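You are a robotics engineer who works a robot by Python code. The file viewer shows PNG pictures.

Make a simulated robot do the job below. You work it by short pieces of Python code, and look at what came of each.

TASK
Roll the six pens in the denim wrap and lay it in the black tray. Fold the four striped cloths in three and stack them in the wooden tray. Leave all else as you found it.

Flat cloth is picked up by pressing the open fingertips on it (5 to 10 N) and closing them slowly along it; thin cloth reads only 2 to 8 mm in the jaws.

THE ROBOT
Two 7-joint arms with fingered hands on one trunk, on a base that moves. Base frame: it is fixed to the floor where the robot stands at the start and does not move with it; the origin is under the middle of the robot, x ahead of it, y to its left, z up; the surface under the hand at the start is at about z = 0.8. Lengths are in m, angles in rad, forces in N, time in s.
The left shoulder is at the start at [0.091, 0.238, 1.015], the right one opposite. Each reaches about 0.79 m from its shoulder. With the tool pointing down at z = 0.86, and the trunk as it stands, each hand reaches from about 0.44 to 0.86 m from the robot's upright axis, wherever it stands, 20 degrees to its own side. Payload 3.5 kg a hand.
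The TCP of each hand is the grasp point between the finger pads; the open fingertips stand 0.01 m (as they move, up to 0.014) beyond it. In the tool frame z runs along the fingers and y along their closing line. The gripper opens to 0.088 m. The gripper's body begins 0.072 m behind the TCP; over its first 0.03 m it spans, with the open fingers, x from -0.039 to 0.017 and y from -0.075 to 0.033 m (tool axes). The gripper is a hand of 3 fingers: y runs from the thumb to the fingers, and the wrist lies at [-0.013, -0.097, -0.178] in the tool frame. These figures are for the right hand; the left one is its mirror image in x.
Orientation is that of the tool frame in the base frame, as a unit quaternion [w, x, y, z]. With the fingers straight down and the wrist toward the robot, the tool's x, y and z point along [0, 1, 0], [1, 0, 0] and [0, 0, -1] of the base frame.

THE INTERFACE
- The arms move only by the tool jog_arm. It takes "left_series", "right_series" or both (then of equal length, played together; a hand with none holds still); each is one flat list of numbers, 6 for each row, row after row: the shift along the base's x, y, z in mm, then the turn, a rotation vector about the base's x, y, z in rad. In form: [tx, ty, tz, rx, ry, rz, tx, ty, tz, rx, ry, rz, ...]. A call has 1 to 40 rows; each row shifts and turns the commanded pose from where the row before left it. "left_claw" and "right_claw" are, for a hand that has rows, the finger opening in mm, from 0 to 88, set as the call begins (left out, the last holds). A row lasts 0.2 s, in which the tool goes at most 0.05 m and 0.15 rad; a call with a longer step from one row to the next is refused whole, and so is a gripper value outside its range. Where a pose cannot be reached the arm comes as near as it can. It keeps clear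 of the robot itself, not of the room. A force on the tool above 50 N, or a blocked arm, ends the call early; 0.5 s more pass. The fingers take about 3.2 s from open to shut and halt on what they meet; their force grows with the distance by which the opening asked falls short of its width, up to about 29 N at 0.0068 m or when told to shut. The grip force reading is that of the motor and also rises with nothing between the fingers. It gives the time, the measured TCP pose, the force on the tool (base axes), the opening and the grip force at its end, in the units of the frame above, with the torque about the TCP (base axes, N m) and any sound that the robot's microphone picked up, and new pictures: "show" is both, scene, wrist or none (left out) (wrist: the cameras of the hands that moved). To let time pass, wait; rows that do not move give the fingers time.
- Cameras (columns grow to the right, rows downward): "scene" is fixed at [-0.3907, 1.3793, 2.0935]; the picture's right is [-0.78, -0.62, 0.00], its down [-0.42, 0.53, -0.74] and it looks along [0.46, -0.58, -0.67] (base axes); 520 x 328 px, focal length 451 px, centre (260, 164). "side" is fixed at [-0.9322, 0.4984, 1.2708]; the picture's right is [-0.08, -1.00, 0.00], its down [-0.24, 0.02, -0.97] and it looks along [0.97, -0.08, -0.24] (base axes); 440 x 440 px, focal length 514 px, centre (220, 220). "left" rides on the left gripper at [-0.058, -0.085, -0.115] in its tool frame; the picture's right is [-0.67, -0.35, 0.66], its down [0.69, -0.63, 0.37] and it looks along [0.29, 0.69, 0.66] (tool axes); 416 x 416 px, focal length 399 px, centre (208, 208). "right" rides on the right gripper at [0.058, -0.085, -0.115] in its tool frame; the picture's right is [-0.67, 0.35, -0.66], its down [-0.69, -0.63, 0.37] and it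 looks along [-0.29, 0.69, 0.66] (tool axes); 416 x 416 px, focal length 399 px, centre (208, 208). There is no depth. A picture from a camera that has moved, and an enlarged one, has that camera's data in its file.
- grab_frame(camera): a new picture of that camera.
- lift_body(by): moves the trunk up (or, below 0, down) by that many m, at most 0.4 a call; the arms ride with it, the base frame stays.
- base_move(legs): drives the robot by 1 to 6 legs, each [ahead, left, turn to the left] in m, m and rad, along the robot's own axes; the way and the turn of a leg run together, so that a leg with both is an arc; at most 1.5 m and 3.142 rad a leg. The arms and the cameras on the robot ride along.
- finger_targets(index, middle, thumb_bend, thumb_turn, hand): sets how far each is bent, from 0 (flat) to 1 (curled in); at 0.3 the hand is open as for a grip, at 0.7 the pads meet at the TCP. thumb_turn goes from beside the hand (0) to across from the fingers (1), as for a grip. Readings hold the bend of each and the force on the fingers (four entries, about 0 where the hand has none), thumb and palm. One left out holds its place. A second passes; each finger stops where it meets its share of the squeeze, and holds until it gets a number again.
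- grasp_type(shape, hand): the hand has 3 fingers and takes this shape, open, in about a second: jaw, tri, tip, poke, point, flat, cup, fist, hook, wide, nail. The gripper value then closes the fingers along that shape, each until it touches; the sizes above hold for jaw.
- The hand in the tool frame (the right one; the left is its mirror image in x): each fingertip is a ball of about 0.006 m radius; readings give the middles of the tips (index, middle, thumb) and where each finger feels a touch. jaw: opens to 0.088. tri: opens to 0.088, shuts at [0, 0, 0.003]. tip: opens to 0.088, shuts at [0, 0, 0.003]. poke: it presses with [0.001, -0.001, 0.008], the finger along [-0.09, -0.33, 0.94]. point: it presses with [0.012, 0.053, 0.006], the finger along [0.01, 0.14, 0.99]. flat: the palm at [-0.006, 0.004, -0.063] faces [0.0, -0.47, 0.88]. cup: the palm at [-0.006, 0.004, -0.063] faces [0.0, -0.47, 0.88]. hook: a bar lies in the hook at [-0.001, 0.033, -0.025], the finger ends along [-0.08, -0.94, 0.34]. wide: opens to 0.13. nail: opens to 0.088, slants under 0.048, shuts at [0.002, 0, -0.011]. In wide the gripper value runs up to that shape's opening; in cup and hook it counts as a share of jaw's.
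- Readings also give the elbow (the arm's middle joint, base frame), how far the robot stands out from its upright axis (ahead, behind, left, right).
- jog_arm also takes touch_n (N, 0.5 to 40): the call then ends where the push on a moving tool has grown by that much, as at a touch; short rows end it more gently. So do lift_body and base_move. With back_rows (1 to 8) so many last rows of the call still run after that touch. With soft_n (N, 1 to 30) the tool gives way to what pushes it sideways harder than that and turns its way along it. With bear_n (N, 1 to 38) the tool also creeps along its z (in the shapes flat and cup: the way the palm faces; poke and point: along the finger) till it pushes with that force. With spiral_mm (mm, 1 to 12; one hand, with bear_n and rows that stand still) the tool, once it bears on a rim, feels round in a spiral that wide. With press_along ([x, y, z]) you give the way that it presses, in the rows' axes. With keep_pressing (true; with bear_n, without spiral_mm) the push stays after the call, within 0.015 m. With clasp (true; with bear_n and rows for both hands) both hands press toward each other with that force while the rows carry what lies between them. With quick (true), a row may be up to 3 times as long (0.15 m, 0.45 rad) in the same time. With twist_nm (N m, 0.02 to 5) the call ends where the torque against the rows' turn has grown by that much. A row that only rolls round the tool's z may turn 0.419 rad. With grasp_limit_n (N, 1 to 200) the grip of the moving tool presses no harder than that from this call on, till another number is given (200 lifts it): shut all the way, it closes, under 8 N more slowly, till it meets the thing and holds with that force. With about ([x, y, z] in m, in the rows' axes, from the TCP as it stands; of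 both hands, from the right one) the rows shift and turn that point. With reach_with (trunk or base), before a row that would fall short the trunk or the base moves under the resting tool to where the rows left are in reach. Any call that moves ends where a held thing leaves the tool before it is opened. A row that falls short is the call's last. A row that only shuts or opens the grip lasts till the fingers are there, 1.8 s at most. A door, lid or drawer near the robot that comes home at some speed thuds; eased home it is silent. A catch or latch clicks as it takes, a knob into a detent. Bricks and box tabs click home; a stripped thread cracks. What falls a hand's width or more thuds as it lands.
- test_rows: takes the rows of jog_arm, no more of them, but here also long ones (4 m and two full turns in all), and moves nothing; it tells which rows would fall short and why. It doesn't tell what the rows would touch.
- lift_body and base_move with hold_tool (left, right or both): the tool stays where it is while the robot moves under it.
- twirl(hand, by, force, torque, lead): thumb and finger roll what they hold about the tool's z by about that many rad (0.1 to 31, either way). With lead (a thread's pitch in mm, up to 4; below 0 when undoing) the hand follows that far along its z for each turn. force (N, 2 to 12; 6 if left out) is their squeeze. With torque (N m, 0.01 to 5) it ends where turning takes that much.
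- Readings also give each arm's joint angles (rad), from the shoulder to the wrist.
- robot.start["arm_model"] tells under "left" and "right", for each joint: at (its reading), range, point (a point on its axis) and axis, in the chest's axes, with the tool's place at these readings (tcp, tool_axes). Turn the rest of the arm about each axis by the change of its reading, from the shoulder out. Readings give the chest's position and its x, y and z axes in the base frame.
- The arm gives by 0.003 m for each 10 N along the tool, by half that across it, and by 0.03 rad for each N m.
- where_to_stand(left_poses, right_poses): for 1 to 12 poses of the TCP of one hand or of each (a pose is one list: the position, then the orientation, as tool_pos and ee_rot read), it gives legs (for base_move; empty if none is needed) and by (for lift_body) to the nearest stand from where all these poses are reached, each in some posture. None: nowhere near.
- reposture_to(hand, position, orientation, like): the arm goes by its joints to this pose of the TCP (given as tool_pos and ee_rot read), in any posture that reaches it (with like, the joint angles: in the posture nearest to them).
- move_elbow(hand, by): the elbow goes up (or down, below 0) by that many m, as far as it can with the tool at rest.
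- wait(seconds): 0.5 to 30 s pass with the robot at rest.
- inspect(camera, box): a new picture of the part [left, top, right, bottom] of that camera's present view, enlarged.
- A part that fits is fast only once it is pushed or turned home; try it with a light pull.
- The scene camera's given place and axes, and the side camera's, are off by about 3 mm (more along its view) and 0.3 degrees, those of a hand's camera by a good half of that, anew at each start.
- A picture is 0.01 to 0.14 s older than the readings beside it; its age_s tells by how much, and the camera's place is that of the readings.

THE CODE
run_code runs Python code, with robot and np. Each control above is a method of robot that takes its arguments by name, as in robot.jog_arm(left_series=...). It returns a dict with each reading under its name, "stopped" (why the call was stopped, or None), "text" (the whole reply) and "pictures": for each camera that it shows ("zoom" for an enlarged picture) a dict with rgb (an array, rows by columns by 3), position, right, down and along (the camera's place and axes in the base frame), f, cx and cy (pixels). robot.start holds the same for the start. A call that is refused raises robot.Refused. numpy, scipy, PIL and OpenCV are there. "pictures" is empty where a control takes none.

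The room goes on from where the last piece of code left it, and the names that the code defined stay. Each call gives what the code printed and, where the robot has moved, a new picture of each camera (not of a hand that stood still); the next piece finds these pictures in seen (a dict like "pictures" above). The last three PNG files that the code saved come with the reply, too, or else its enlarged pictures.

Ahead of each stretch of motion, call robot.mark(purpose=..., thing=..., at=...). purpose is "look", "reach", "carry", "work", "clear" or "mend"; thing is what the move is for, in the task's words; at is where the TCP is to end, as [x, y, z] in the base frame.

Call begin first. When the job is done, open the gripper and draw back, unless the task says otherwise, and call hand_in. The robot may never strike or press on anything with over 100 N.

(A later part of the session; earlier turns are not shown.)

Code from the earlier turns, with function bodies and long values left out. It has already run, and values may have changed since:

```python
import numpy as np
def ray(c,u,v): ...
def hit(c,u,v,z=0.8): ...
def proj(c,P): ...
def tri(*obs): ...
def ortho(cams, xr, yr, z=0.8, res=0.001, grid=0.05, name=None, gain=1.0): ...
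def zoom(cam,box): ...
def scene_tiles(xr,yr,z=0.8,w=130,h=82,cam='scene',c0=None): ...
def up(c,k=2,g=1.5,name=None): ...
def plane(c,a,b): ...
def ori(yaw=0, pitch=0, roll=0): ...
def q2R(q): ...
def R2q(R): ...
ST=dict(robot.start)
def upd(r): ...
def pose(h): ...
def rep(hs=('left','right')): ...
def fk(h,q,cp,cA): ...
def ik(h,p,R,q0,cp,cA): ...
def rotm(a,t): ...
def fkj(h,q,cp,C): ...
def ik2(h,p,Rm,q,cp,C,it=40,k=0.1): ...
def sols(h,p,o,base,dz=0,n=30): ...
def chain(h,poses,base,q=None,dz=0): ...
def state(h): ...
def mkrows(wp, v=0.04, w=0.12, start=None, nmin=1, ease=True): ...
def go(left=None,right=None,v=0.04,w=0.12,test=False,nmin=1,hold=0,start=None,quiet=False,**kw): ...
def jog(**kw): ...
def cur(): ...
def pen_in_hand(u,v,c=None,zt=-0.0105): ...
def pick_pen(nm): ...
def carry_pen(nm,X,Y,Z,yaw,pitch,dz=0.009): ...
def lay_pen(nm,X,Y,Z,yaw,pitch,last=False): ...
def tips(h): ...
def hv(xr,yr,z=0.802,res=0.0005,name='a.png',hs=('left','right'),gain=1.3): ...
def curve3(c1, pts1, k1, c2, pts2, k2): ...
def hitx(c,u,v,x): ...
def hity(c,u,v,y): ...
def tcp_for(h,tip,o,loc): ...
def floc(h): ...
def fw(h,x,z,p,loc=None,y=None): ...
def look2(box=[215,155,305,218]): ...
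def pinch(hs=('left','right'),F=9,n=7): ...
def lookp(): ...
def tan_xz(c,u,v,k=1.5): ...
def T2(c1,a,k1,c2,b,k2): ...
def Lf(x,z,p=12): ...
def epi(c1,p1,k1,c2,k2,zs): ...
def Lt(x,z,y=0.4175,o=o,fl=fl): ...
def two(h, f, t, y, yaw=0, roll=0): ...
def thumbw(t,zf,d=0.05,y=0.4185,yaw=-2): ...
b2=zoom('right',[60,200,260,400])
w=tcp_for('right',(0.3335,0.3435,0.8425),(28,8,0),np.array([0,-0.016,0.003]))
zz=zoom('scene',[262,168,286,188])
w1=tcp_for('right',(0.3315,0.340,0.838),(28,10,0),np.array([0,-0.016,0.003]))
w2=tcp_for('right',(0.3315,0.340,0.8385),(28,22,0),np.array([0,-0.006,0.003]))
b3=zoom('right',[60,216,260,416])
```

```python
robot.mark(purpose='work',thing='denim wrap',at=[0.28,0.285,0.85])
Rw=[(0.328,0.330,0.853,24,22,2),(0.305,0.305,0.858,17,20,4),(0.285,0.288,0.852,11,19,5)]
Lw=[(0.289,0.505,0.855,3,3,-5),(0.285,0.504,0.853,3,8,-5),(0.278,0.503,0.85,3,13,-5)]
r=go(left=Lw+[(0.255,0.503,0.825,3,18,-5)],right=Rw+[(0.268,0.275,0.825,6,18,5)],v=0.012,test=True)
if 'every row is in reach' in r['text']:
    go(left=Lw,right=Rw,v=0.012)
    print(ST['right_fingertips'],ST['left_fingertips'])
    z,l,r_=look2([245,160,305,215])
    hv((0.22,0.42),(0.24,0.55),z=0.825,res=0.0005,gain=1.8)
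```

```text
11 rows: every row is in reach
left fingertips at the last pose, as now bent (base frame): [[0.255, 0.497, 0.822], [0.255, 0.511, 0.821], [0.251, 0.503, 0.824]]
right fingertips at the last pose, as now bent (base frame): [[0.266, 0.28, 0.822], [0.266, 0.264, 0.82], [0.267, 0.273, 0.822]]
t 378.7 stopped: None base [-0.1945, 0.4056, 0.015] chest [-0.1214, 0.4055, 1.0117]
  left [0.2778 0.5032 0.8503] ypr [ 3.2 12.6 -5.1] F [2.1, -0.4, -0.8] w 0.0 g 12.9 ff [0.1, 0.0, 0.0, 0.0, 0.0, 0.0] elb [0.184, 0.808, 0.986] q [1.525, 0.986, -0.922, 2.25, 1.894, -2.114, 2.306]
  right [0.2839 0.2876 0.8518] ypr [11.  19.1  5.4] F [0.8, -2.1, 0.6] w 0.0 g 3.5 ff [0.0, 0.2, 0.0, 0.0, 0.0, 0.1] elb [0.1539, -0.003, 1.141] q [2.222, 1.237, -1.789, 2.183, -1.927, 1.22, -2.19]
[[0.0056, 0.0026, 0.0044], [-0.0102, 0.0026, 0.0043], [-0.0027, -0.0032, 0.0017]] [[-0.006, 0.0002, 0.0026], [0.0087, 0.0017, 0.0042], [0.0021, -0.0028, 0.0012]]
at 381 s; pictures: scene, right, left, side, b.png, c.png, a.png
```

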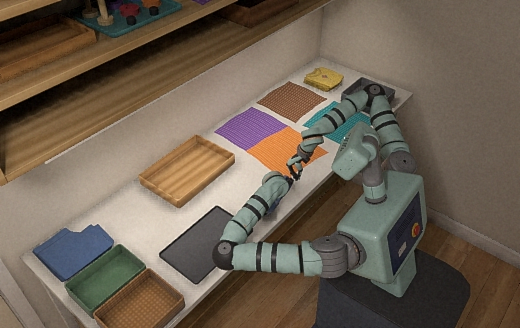

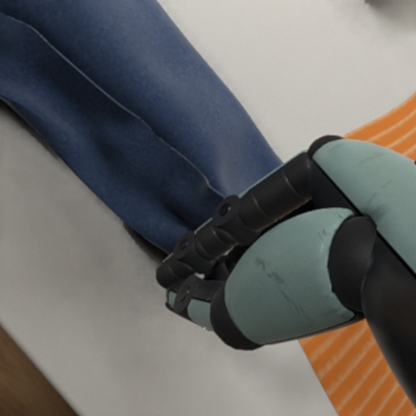

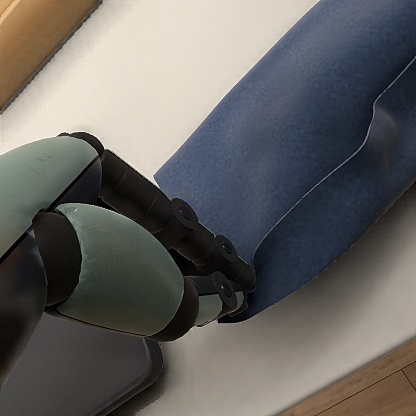

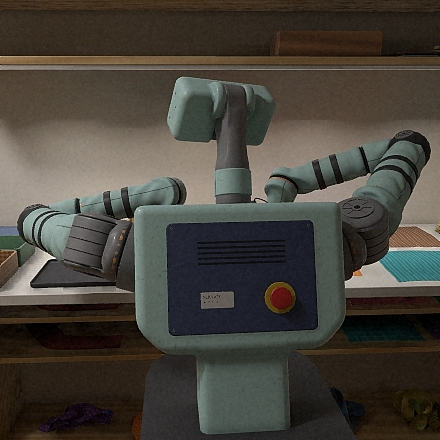

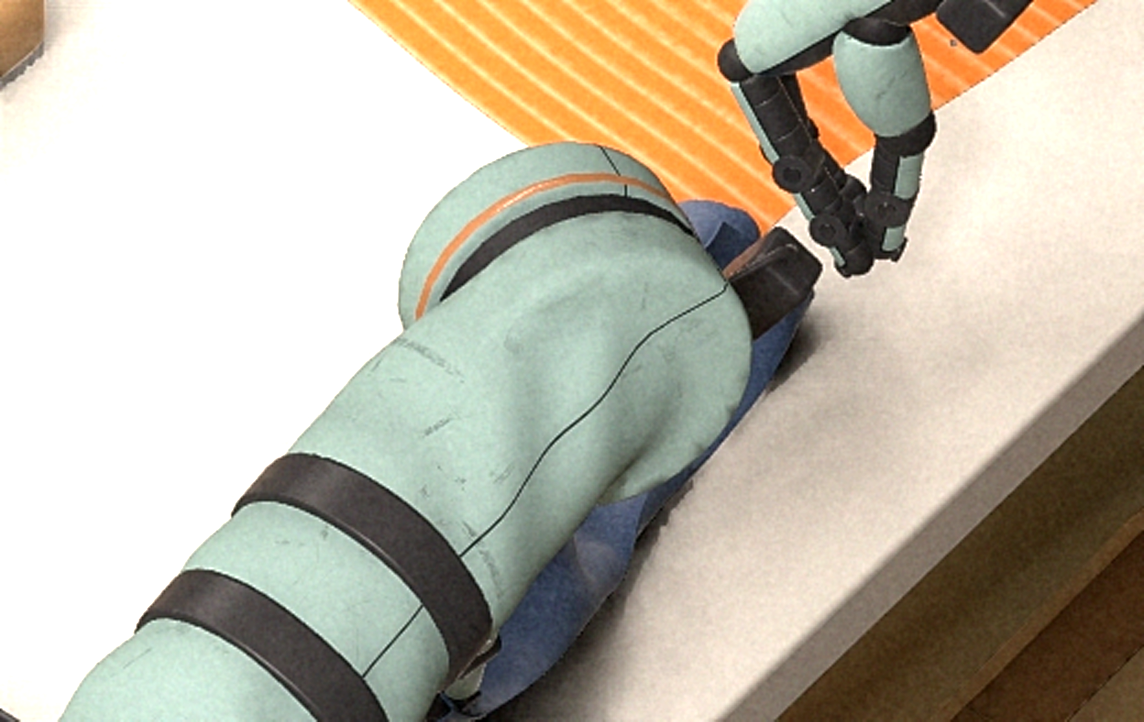

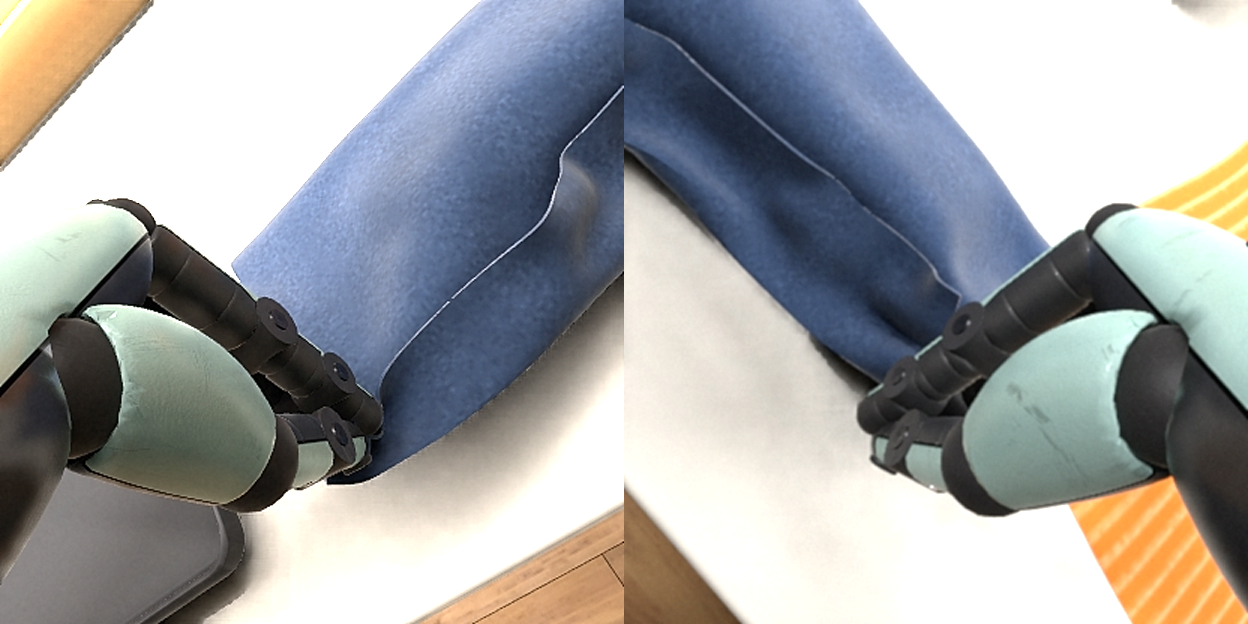

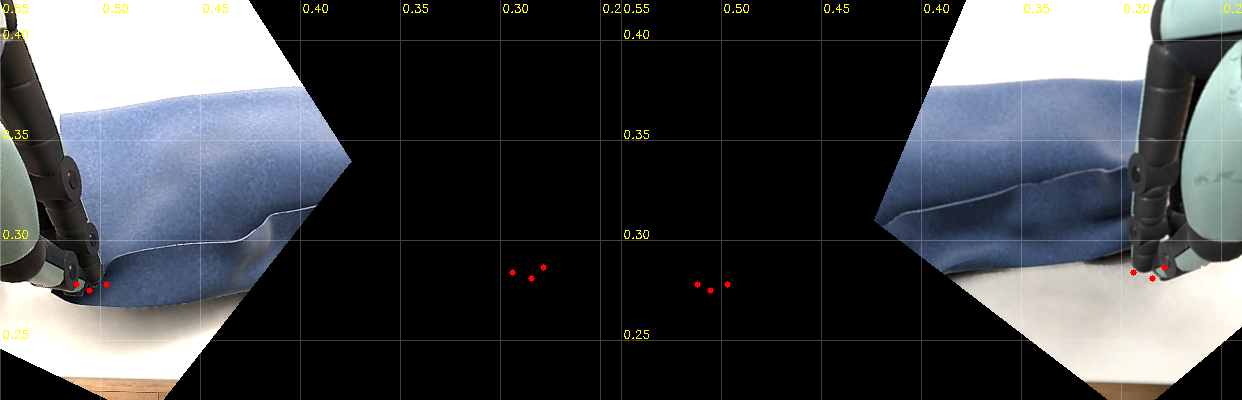

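```python
r0=r_;l0=l
robot.mark(purpose='work',thing='denim wrap',at=[0.325,0.335,0.857])
fr=np.array([-0.002,0.024,0.0035])
Rw=[(0.300,0.305,0.868,8,20,5),tcp_for('right',(0.348,0.337,0.846),(7,20,3),fr)]
Lw=[(0.280,0.503,0.845,4,15,-4),(0.283,0.503,0.838,5,18,-3)]
go(left=Lw,right=Rw,v=0.014,right_claw=36)
z,l,r_=look2([245,160,305,215])
hv((0.22,0.42),(0.24,0.55),z=0.825,res=0.0005,gain=1.8)
```

```text
t 383.1 stopped: None base [-0.1945, 0.4056, 0.015] chest [-0.1211, 0.4056, 1.0117]
  left [0.2825 0.5021 0.8383] ypr [ 4.7 17.9 -3. ] F [0.5, 0.2, 0.4] w 0.0 g 13.4 ff [0.1, 0.1, 0.0, 0.0, 0.1, 0.0] elb [0.19, 0.799, 0.986] q [1.545, 0.956, -0.962, 2.157, 1.958, -2.119, 2.281]
  right [0.3272 0.3362 0.8577] ypr [ 6.9 20.1  2.9] F [1.3, -2.0, -0.3] w 0.0359 g 0.1 ff [0.0, 0.1, 0.0, 0.1, 0.1, 0.0] elb [0.191, 0.056, 1.144] q [2.234, 1.007, -1.765, 1.932, -1.878, 1.293, -2.203]
at 385 s; pictures: scene, right, left, side, b.png, c.png, a.png
```

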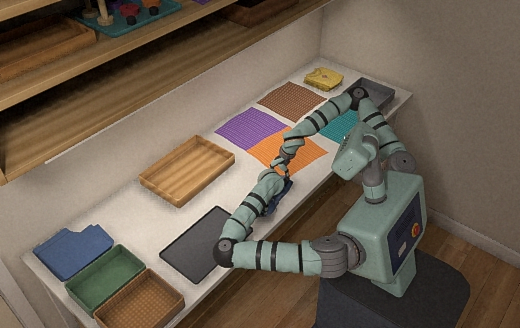

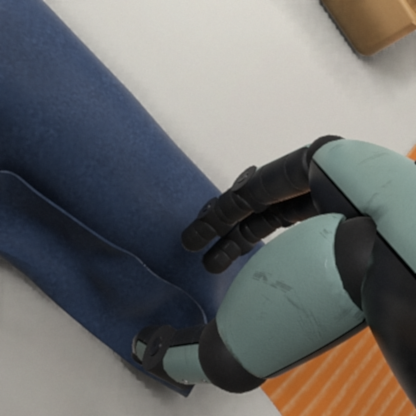

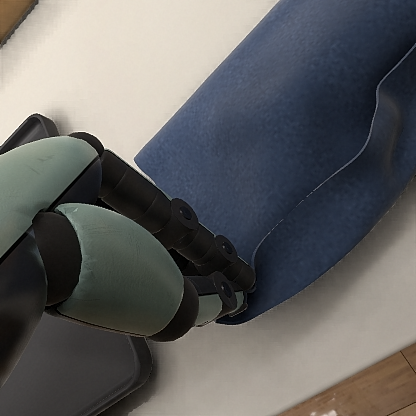

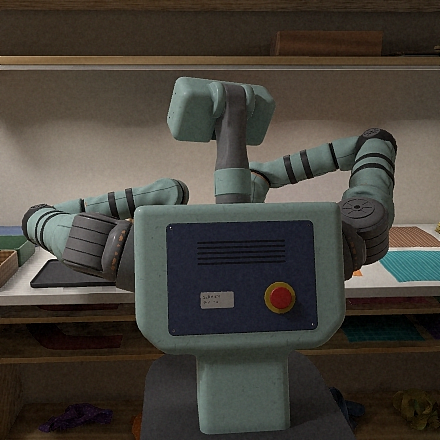

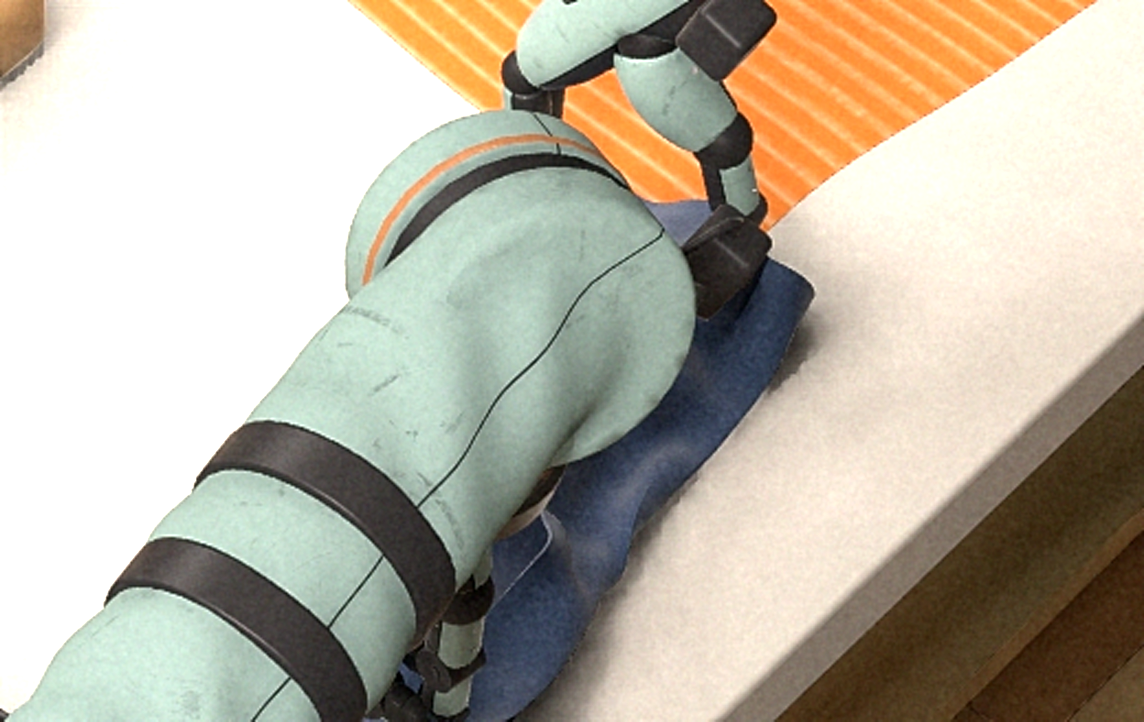

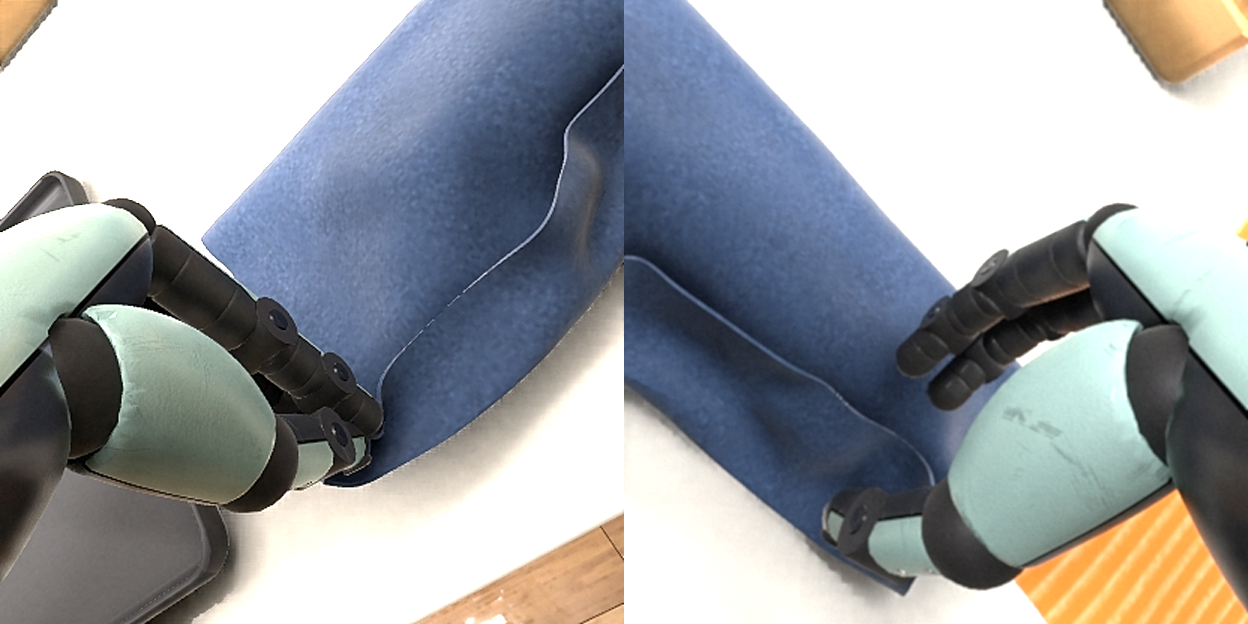

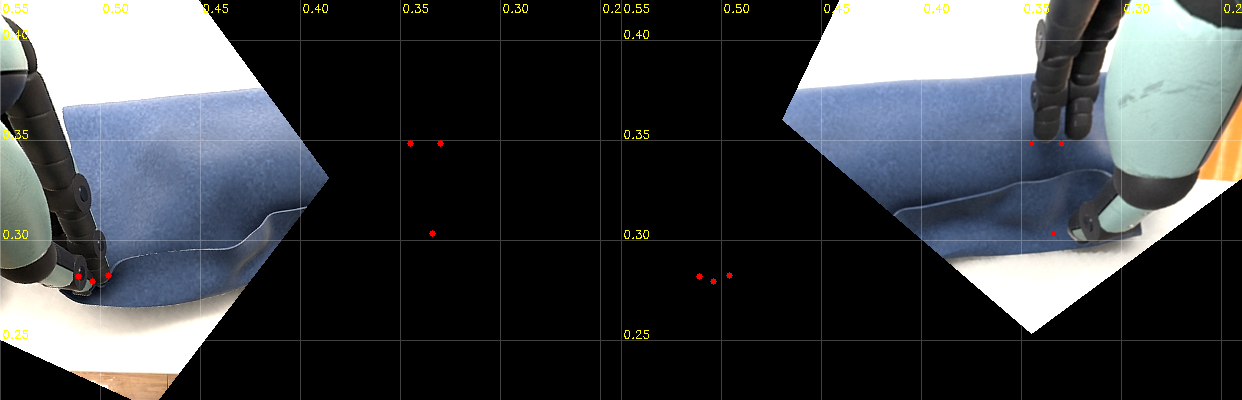

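```python
print('kink',T2(r0,(835-624,178),1.5,r_,(822-624,380),1.5))
print('bump',T2(l,(568,128),1.5,r_,(640-624,257),1.5))
print('edge 2');epi(r_,(900-624,437),1.5,r0,1.5,(0.82,0.825,0.83,0.835,0.84))
print('fold');epi(r_,(760-624,490),1.5,r0,1.5,(0.8,0.805,0.81,0.815))
print('fold L');epi(l,(500,398),1.5,l0,1.5,(0.8,0.805,0.81,0.815))
print('front');epi(r_,(850-624,175),1.5,r0,1.5,(0.805,0.81,0.815,0.82))
print(r0['position'],r_['position'],l['position'])
```

```text
kink (array([0.3303, 0.3526, 0.8197]), 0.0002)
bump (array([0.3166, 0.4131, 0.8174]), 0.0002)
edge 2
    [0.3361 0.3221 0.82  ] [282. 243.]
    [0.3346 0.3238 0.825 ] [282. 237.]
    [0.3331 0.3255 0.83  ] [282. 230.]
    [0.3316 0.3272 0.835 ] [281. 223.]
    [0.3301 0.3289 0.84  ] [281. 216.]
fold
    [0.2972 0.3384 0.8   ] [146. 287.]
    [0.2969 0.3395 0.805 ] [146. 281.]
    [0.2965 0.3406 0.81  ] [146. 275.]
    [0.2961 0.3417 0.815 ] [146. 269.]
fold L
    [0.2719 0.4713 0.8   ] [503. 400.]
    [0.2711 0.4706 0.805 ] [503. 399.]
    [0.2702 0.47   0.81  ] [502. 397.]
    [0.2694 0.4693 0.815 ] [502. 395.]
front
    [0.3916 0.3963 0.805 ] [244.  21.]
    [0.3888 0.396  0.81  ] [244.  16.]
    [0.386  0.3956 0.815 ] [243.  11.]
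    [0.3832 0.3952 0.82  ] [243.   6.]
[0.2363 0.3253 0.9936] [0.283  0.3825 0.998 ] [0.242  0.4478 0.9761]
at 385 s; pictures: none, as the robot has not moved
```

```python
robot.mark(purpose='work',thing='denim wrap',at=[0.236,0.488,0.822])
fl=np.array([0.0025,0.024,0.0035])
def LF(x,y,z,yaw=8,p=24,ro=8): return tcp_for('left',(x,y,z),(yaw,p,ro),fl)
Lw=[LF(0.292,0.503,0.830,6,20,0),LF(0.272,0.498,0.823,7,22,4),LF(0.257,0.49,0.8105)]
Rw=[(0.327,0.30,0.885,6,16,6),(0.33,0.22,0.90,5,10,8),(0.335,0.15,0.90,4,5,8)]
Z=[LF(0.266,0.43,0.8105),LF(0.278,0.37,0.8105),LF(0.290,0.30,0.8105)]
r=go(left=Lw+Z,right=Rw+[Rw[-1]]*3,v=0.02,test=True)
if 'every row is in reach' in r['text']:
    go(left=Lw[:1],right=Rw[:1],v=0.02,nmin=6,left_claw=36)
    go(left=Lw[1:],right=Rw[1:],v=0.025)
    print(tips('left').round(4))
    z,l,r_=look2([245,160,305,215])
    hv((0.21,0.41),(0.30,0.57),z=0.81,res=0.0004,gain=1.8,hs=('left',))
```

```text
21 rows: every row is in reach
left fingertips at the last pose, as now bent (base frame): [[0.269, 0.289, 0.819], [0.27, 0.304, 0.819], [0.266, 0.297, 0.822]]
right fingertips at the last pose, as now bent (base frame): [[0.358, 0.157, 0.896], [0.359, 0.143, 0.893], [0.31, 0.149, 0.9]]
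t 387.5 stopped: None base [-0.1945, 0.4056, 0.015] chest [-0.1212, 0.4056, 1.0117]
  left [0.2717 0.4982 0.8408] ypr [ 6.3 20.   0. ] F [1.3, -0.1, -2.3] w 0.0355 g 0.1 ff [0.1, 0.0, 0.0, 0.0, 0.1, 0.1] elb [0.197, 0.789, 1.002] q [1.621, 0.941, -1.03, 2.147, 2.049, -2.154, 2.349]
  right [0.3273 0.3002 0.8851] ypr [ 6.1 15.9  5.9] F [-0.3, -2.7, -0.5] w 0.0359 g 0.0 ff [0.0, 0.0, 0.0, 0.1, 0.0, 0.1] elb [0.161, 0.012, 1.151] q [2.26, 1.185, -1.751, 2.037, -1.899, 1.269, -2.204]
t 390.2 stopped: None base [-0.1945, 0.4056, 0.015] chest [-0.1218, 0.4047, 1.0123]
  left [0.237  0.4837 0.8231] ypr [ 8.  24.1  7.8] F [-0.2, 0.3, -1.3] w 0.0355 g 0.2 ff [0.0, 0.0, 0.0, 0.0, 0.0, 0.0] elb [0.213, 0.758, 1.014] q [1.716, 0.85, -1.178, 2.147, 2.169, -2.217, 2.482]
  right [0.3351 0.1499 0.8996] ypr [3.6 5.1 8. ] F [0.6, -1.5, -0.3] w 0.0359 g 0.0 ff [0.1, 0.0, 0.0, 0.0, 0.1, 0.0] elb [0.047, -0.09, 1.123] q [2.211, 1.7, -1.794, 2.171, -1.967, 1.115, -2.438]
[[0.2577 0.4816 0.8099]
 [0.2563 0.4959 0.8116]
 [0.2132 0.4811 0.8308]]
at 392 s; pictures: scene, right, left, side, b.png, c.png, a.png
```

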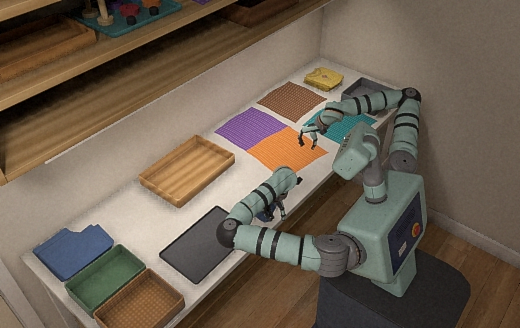

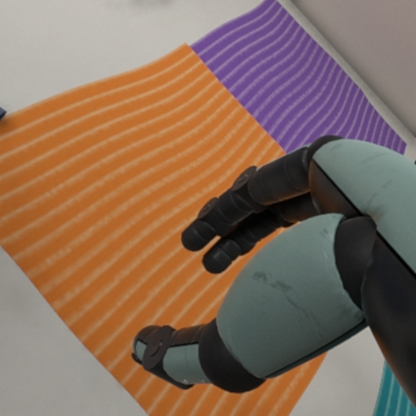

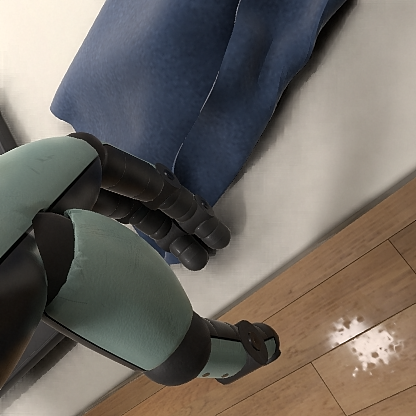

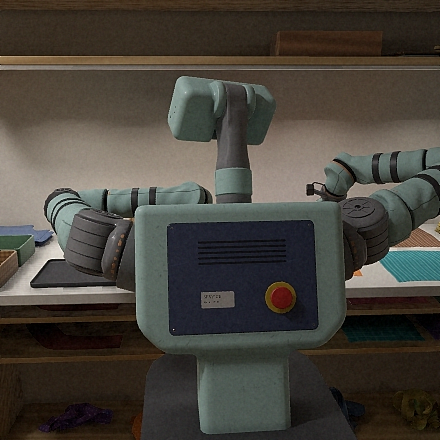

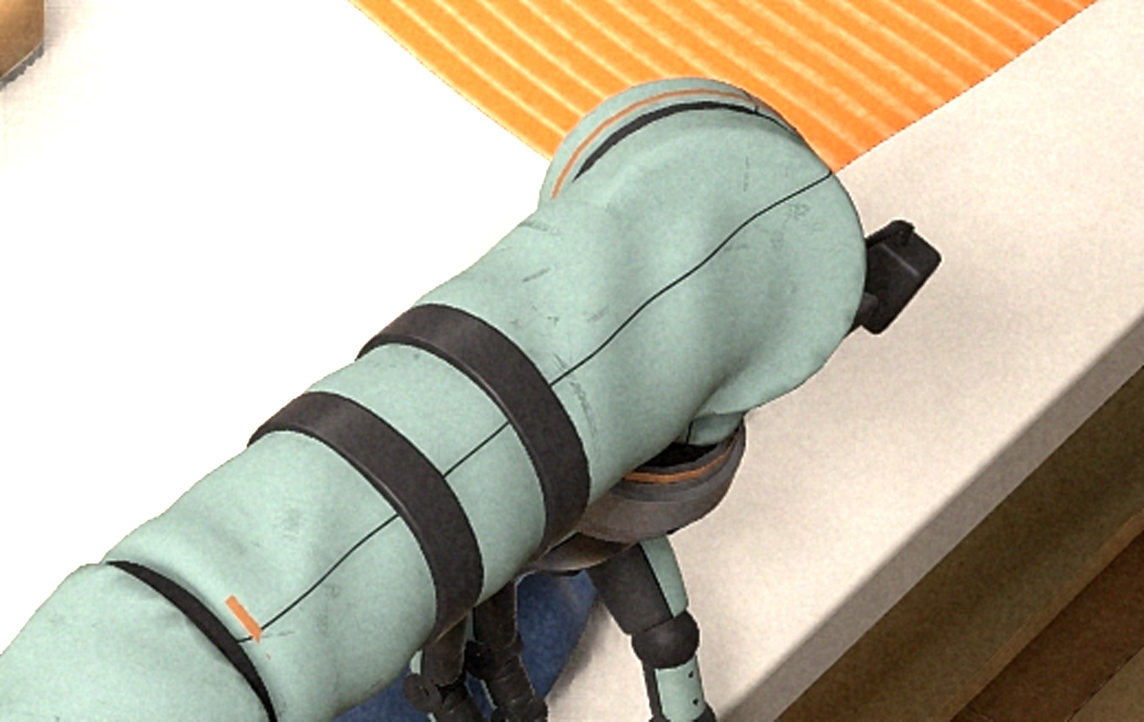

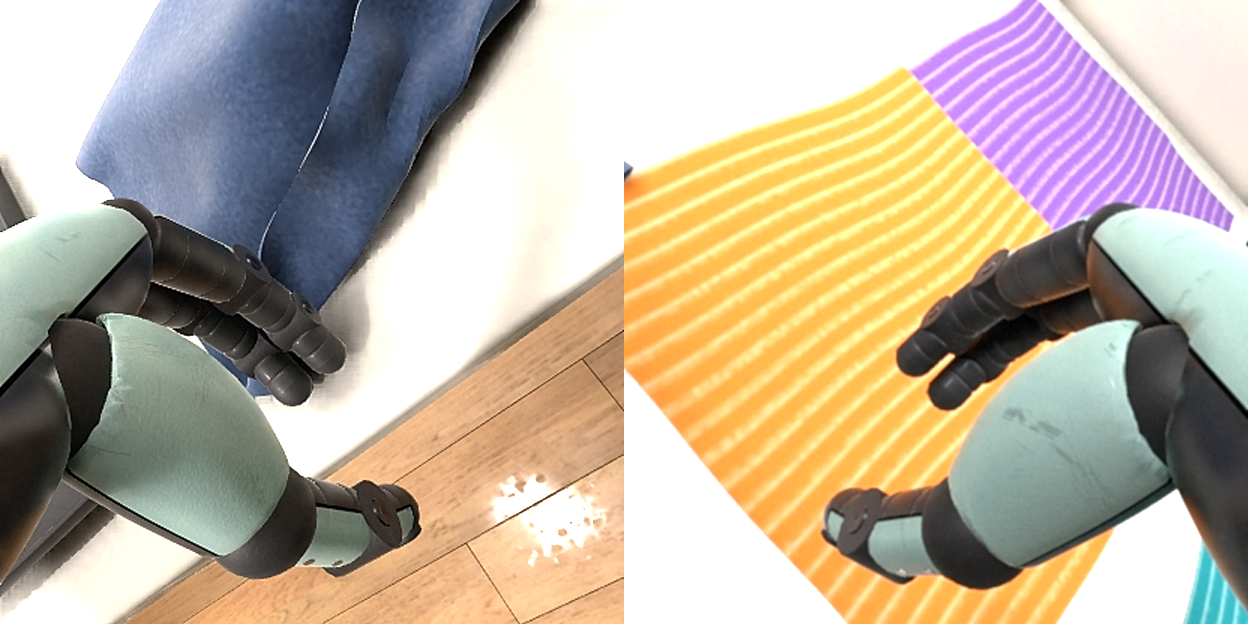

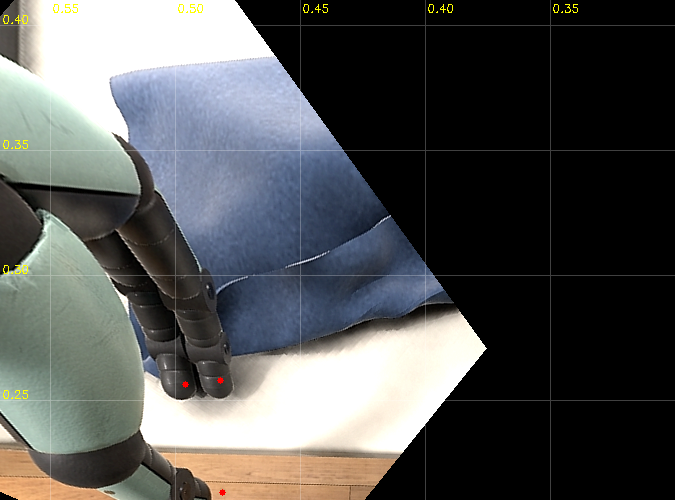

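```python
fl=np.array([0.0025,0.028,0.0035])
Lw=[LF(0.266,0.485,0.832,8,22,6),LF(0.300,0.470,0.840,8,16,4),LF(0.318,0.462,0.832,8,12,3),LF(0.313,0.462,0.8105,8,12,3)]
r=go(left=Lw,v=0.014,test=True)
if 'every row is in reach' in r['text']:
    go(left=Lw,v=0.012,left_claw=44,hold=1)
    print(tips('left').round(4))
    z,l,r_=look2([245,160,305,215])
    hv((0.21,0.41),(0.30,0.57),z=0.81,res=0.0004,gain=1.8,hs=('left',))
```

```text
9 rows: every row is in reach
left fingertips at the last pose, as now bent (base frame): [[0.31, 0.455, 0.812], [0.308, 0.469, 0.812], [0.262, 0.453, 0.822]]
t 397.8 stopped: None base [-0.1945, 0.4056, 0.015] chest [-0.1225, 0.4046, 1.0133]
  left [0.2867 0.4559 0.82  ] ypr [ 8.1 12.1  3.2] F [0.1, -1.2, 2.6] w 0.0433 g 0.2 ff [0.1, 0.0, 0.0, 0.0, 0.0, 0.0] elb [0.219, 0.738, 0.994] q [1.67, 0.759, -1.154, 2.077, 1.902, -2.238, 2.503]
[[0.3136 0.455  0.8102]
 [0.3124 0.4692 0.8125]
 [0.2587 0.4517 0.8228]]
at 398 s; pictures: scene, left, side, b.png, c.png, a.png
```

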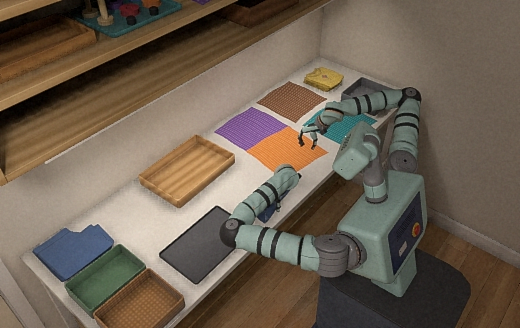

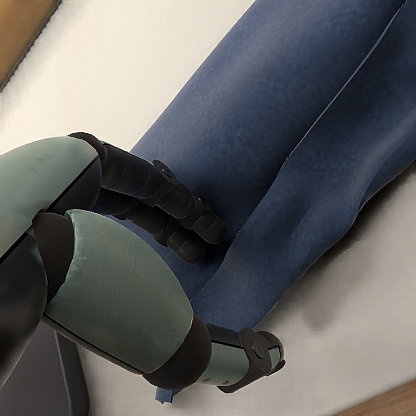

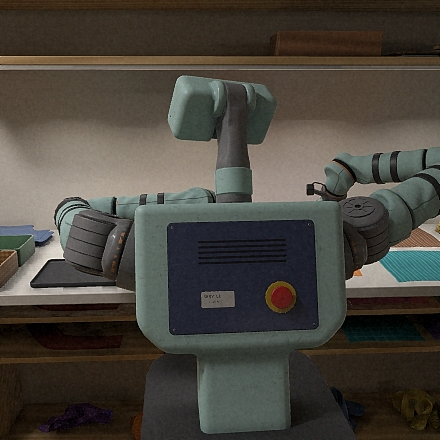

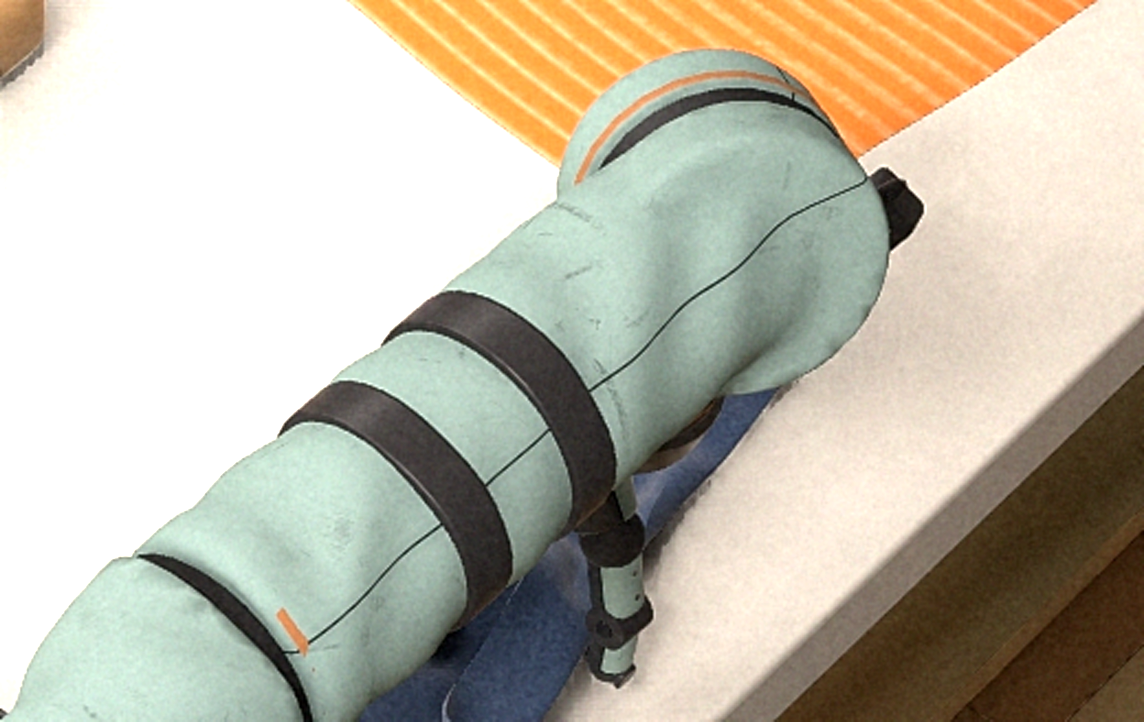

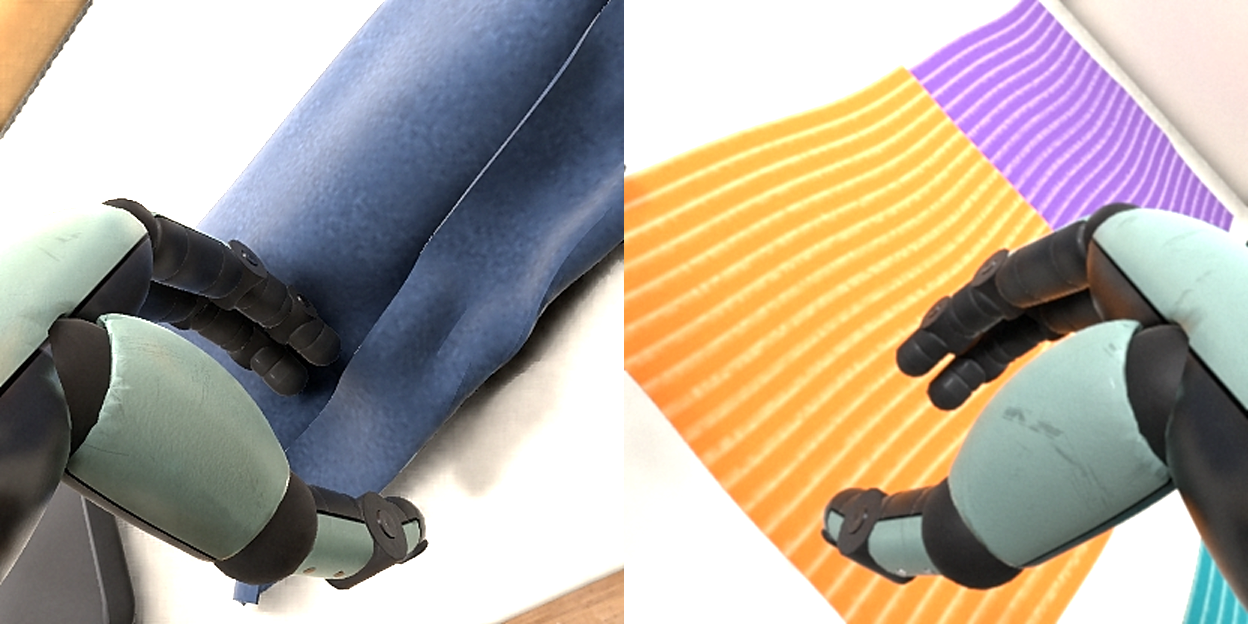

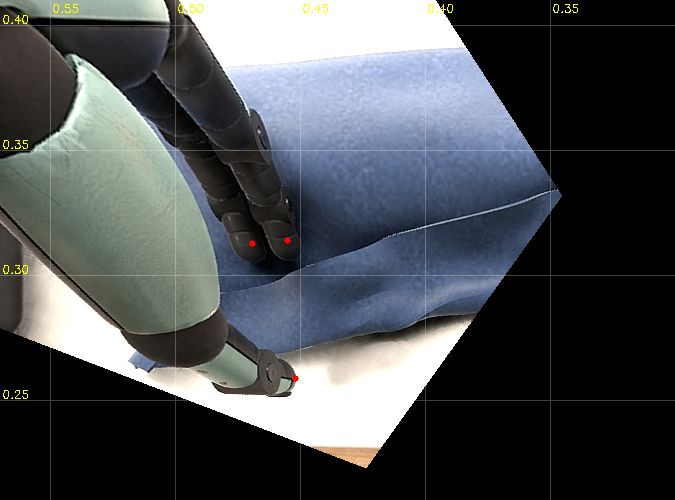

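```python
zz=zoom('scene',[262,196,286,220]);up(zz,2.0,2.2,'b.png')
a=zoom('left',[150,150,350,350]);up(a,2.2,2.2,'c.png')
```

```text
at 398 s; pictures: b.png, c.png
```

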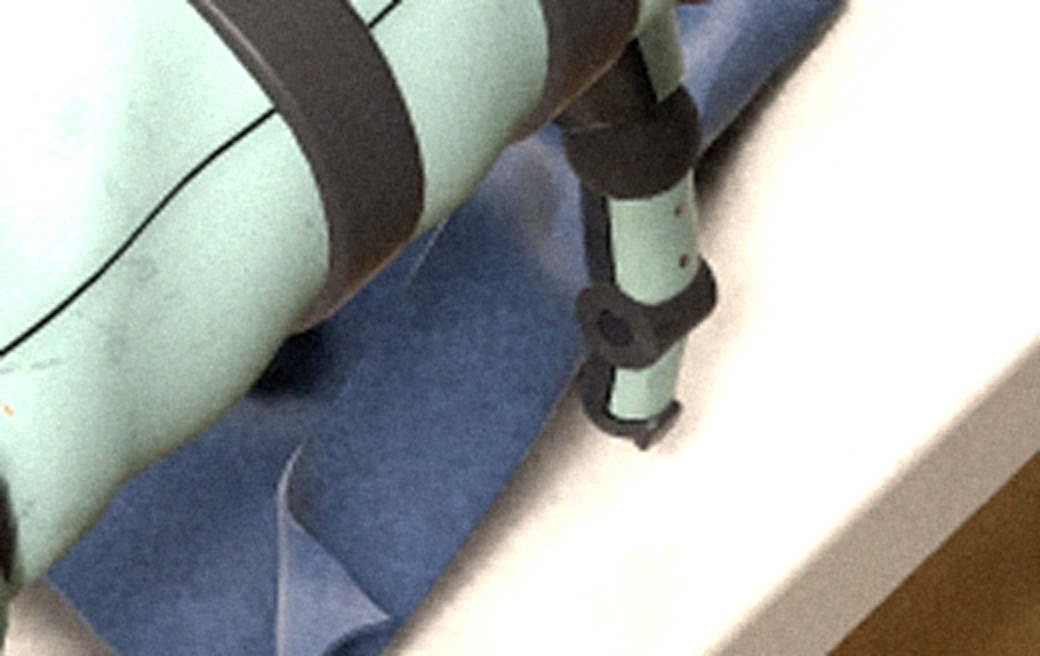

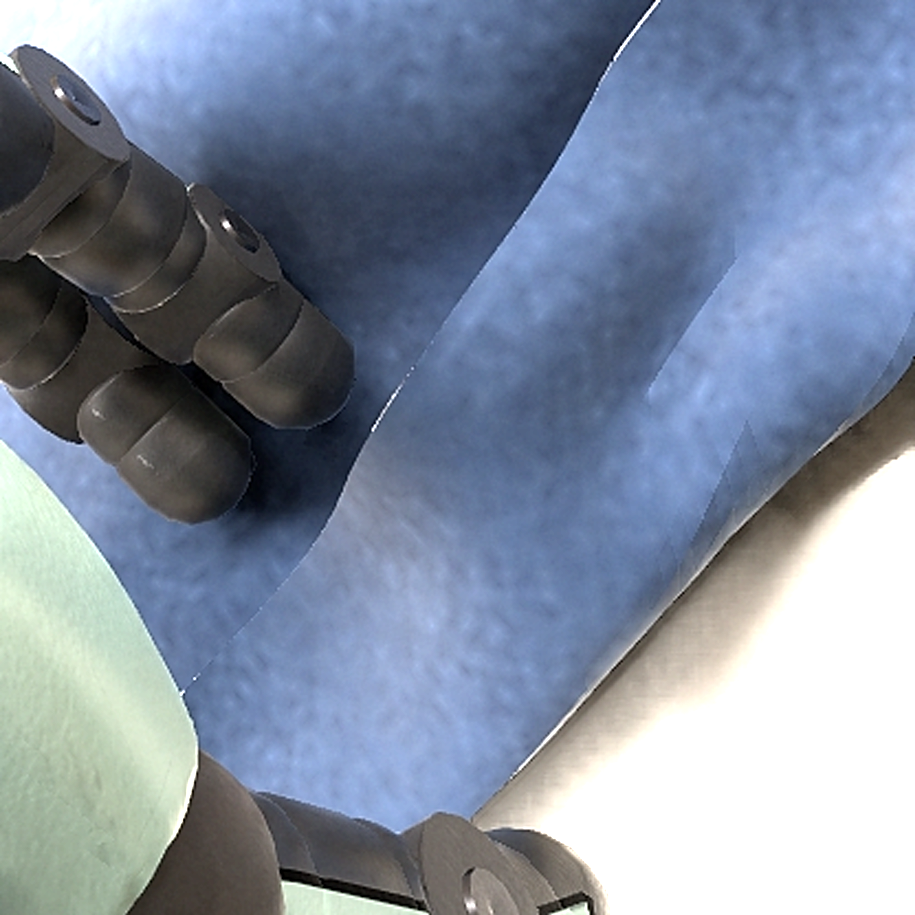

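```python
for p in [(375,428),(310,555),(190,685),(470,290)]:
    print(p);epi(a,p,2.2,zz,2.0,(0.803,0.807,0.811,0.815))
print('scene pts'); 
for p in [(425,255),(350,385),(300,450),(282,510),(390,617)]:
    print(p,[hit(zz,p[0]/2,p[1]/2,q).round(4).tolist() for q in (0.805,0.815)])
```

```text
(375, 428)
    [0.3056 0.4545 0.803 ] [366. 352.]
    [0.3036 0.4525 0.807 ] [386. 331.]
    [0.3017 0.4506 0.811 ] [406. 310.]
    [0.2998 0.4486 0.815 ] [426. 289.]
(310, 555)
    [0.2992 0.4669 0.803 ] [347. 426.]
    [0.2975 0.4646 0.807 ] [367. 403.]
    [0.2957 0.4623 0.811 ] [388. 380.]
    [0.294 0.46  0.815] [409. 357.]
(190, 685)
    [0.296  0.4858 0.803 ] [282. 517.]
    [0.2943 0.4829 0.807 ] [304. 492.]
    [0.2926 0.4801 0.811 ] [327. 466.]
    [0.291  0.4773 0.815 ] [349. 440.]
(470, 290)
    [0.3107 0.4392 0.803 ] [404. 272.]
    [0.3086 0.4376 0.807 ] [422. 253.]
    [0.3066 0.4361 0.811 ] [441. 234.]
    [0.3045 0.4345 0.815 ] [460. 215.]
scene pts
(425, 255) [[0.3092, 0.4362, 0.805], [0.3038, 0.4436, 0.815]]
(350, 385) [[0.3025, 0.4621, 0.805], [0.2971, 0.4692, 0.815]]
(300, 450) [[0.3005, 0.4759, 0.805], [0.2952, 0.4829, 0.815]]
(282, 510) [[0.2957, 0.4861, 0.805], [0.2904, 0.4931, 0.815]]
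(390, 617) [[0.2722, 0.4922, 0.805], [0.2671, 0.499, 0.815]]
at 398 s; pictures: none, as the robot has not moved
```

```python
fl=np.array([-0.005,0.028,0.0035])   # index tip
o=dict(yaw=18,p=18,ro=0)
Lw=[LF(0.312,0.462,0.826,9,13,3),LF(0.303,0.505,0.828,15,16,1),LF(0.295,0.512,0.8098,**o),LF(0.275,0.494,0.8098,**o),LF(0.254,0.476,0.8098,18,22,2)]
r=go(left=Lw,v=0.012,test=True)
if 'every row is in reach' in r['text']:
    go(left=Lw[:3],v=0.014)
    print(tips('left').round(4))
    z,l,r_=look2([255,190,295,225])
    hv((0.21,0.41),(0.30,0.57),z=0.81,res=0.0004,gain=1.8,hs=('left',))
```

```text
13 rows: every row is in reach
left fingertips at the last pose, as now bent (base frame): [[0.254, 0.477, 0.81], [0.25, 0.49, 0.811], [0.202, 0.465, 0.832]]
t 399.5 stopped: None base [-0.1945, 0.4056, 0.015] chest [-0.1218, 0.405, 1.0121]
  left [0.2685 0.5093 0.8212] ypr [17.7 18.2 -0.2] F [1.0, -0.9, 1.3] w 0.0433 g 0.1 ff [0.0, 0.0, 0.0, 0.0, 0.0, 0.1] elb [0.193, 0.796, 1.002] q [1.616, 0.969, -1.107, 2.196, 1.997, -2.154, 2.58]
[[0.2942 0.5123 0.8088]
 [0.2906 0.5262 0.8102]
 [0.2421 0.5004 0.827 ]]
at 400 s; pictures: scene, left, side, b.png, c.png, a.png
```

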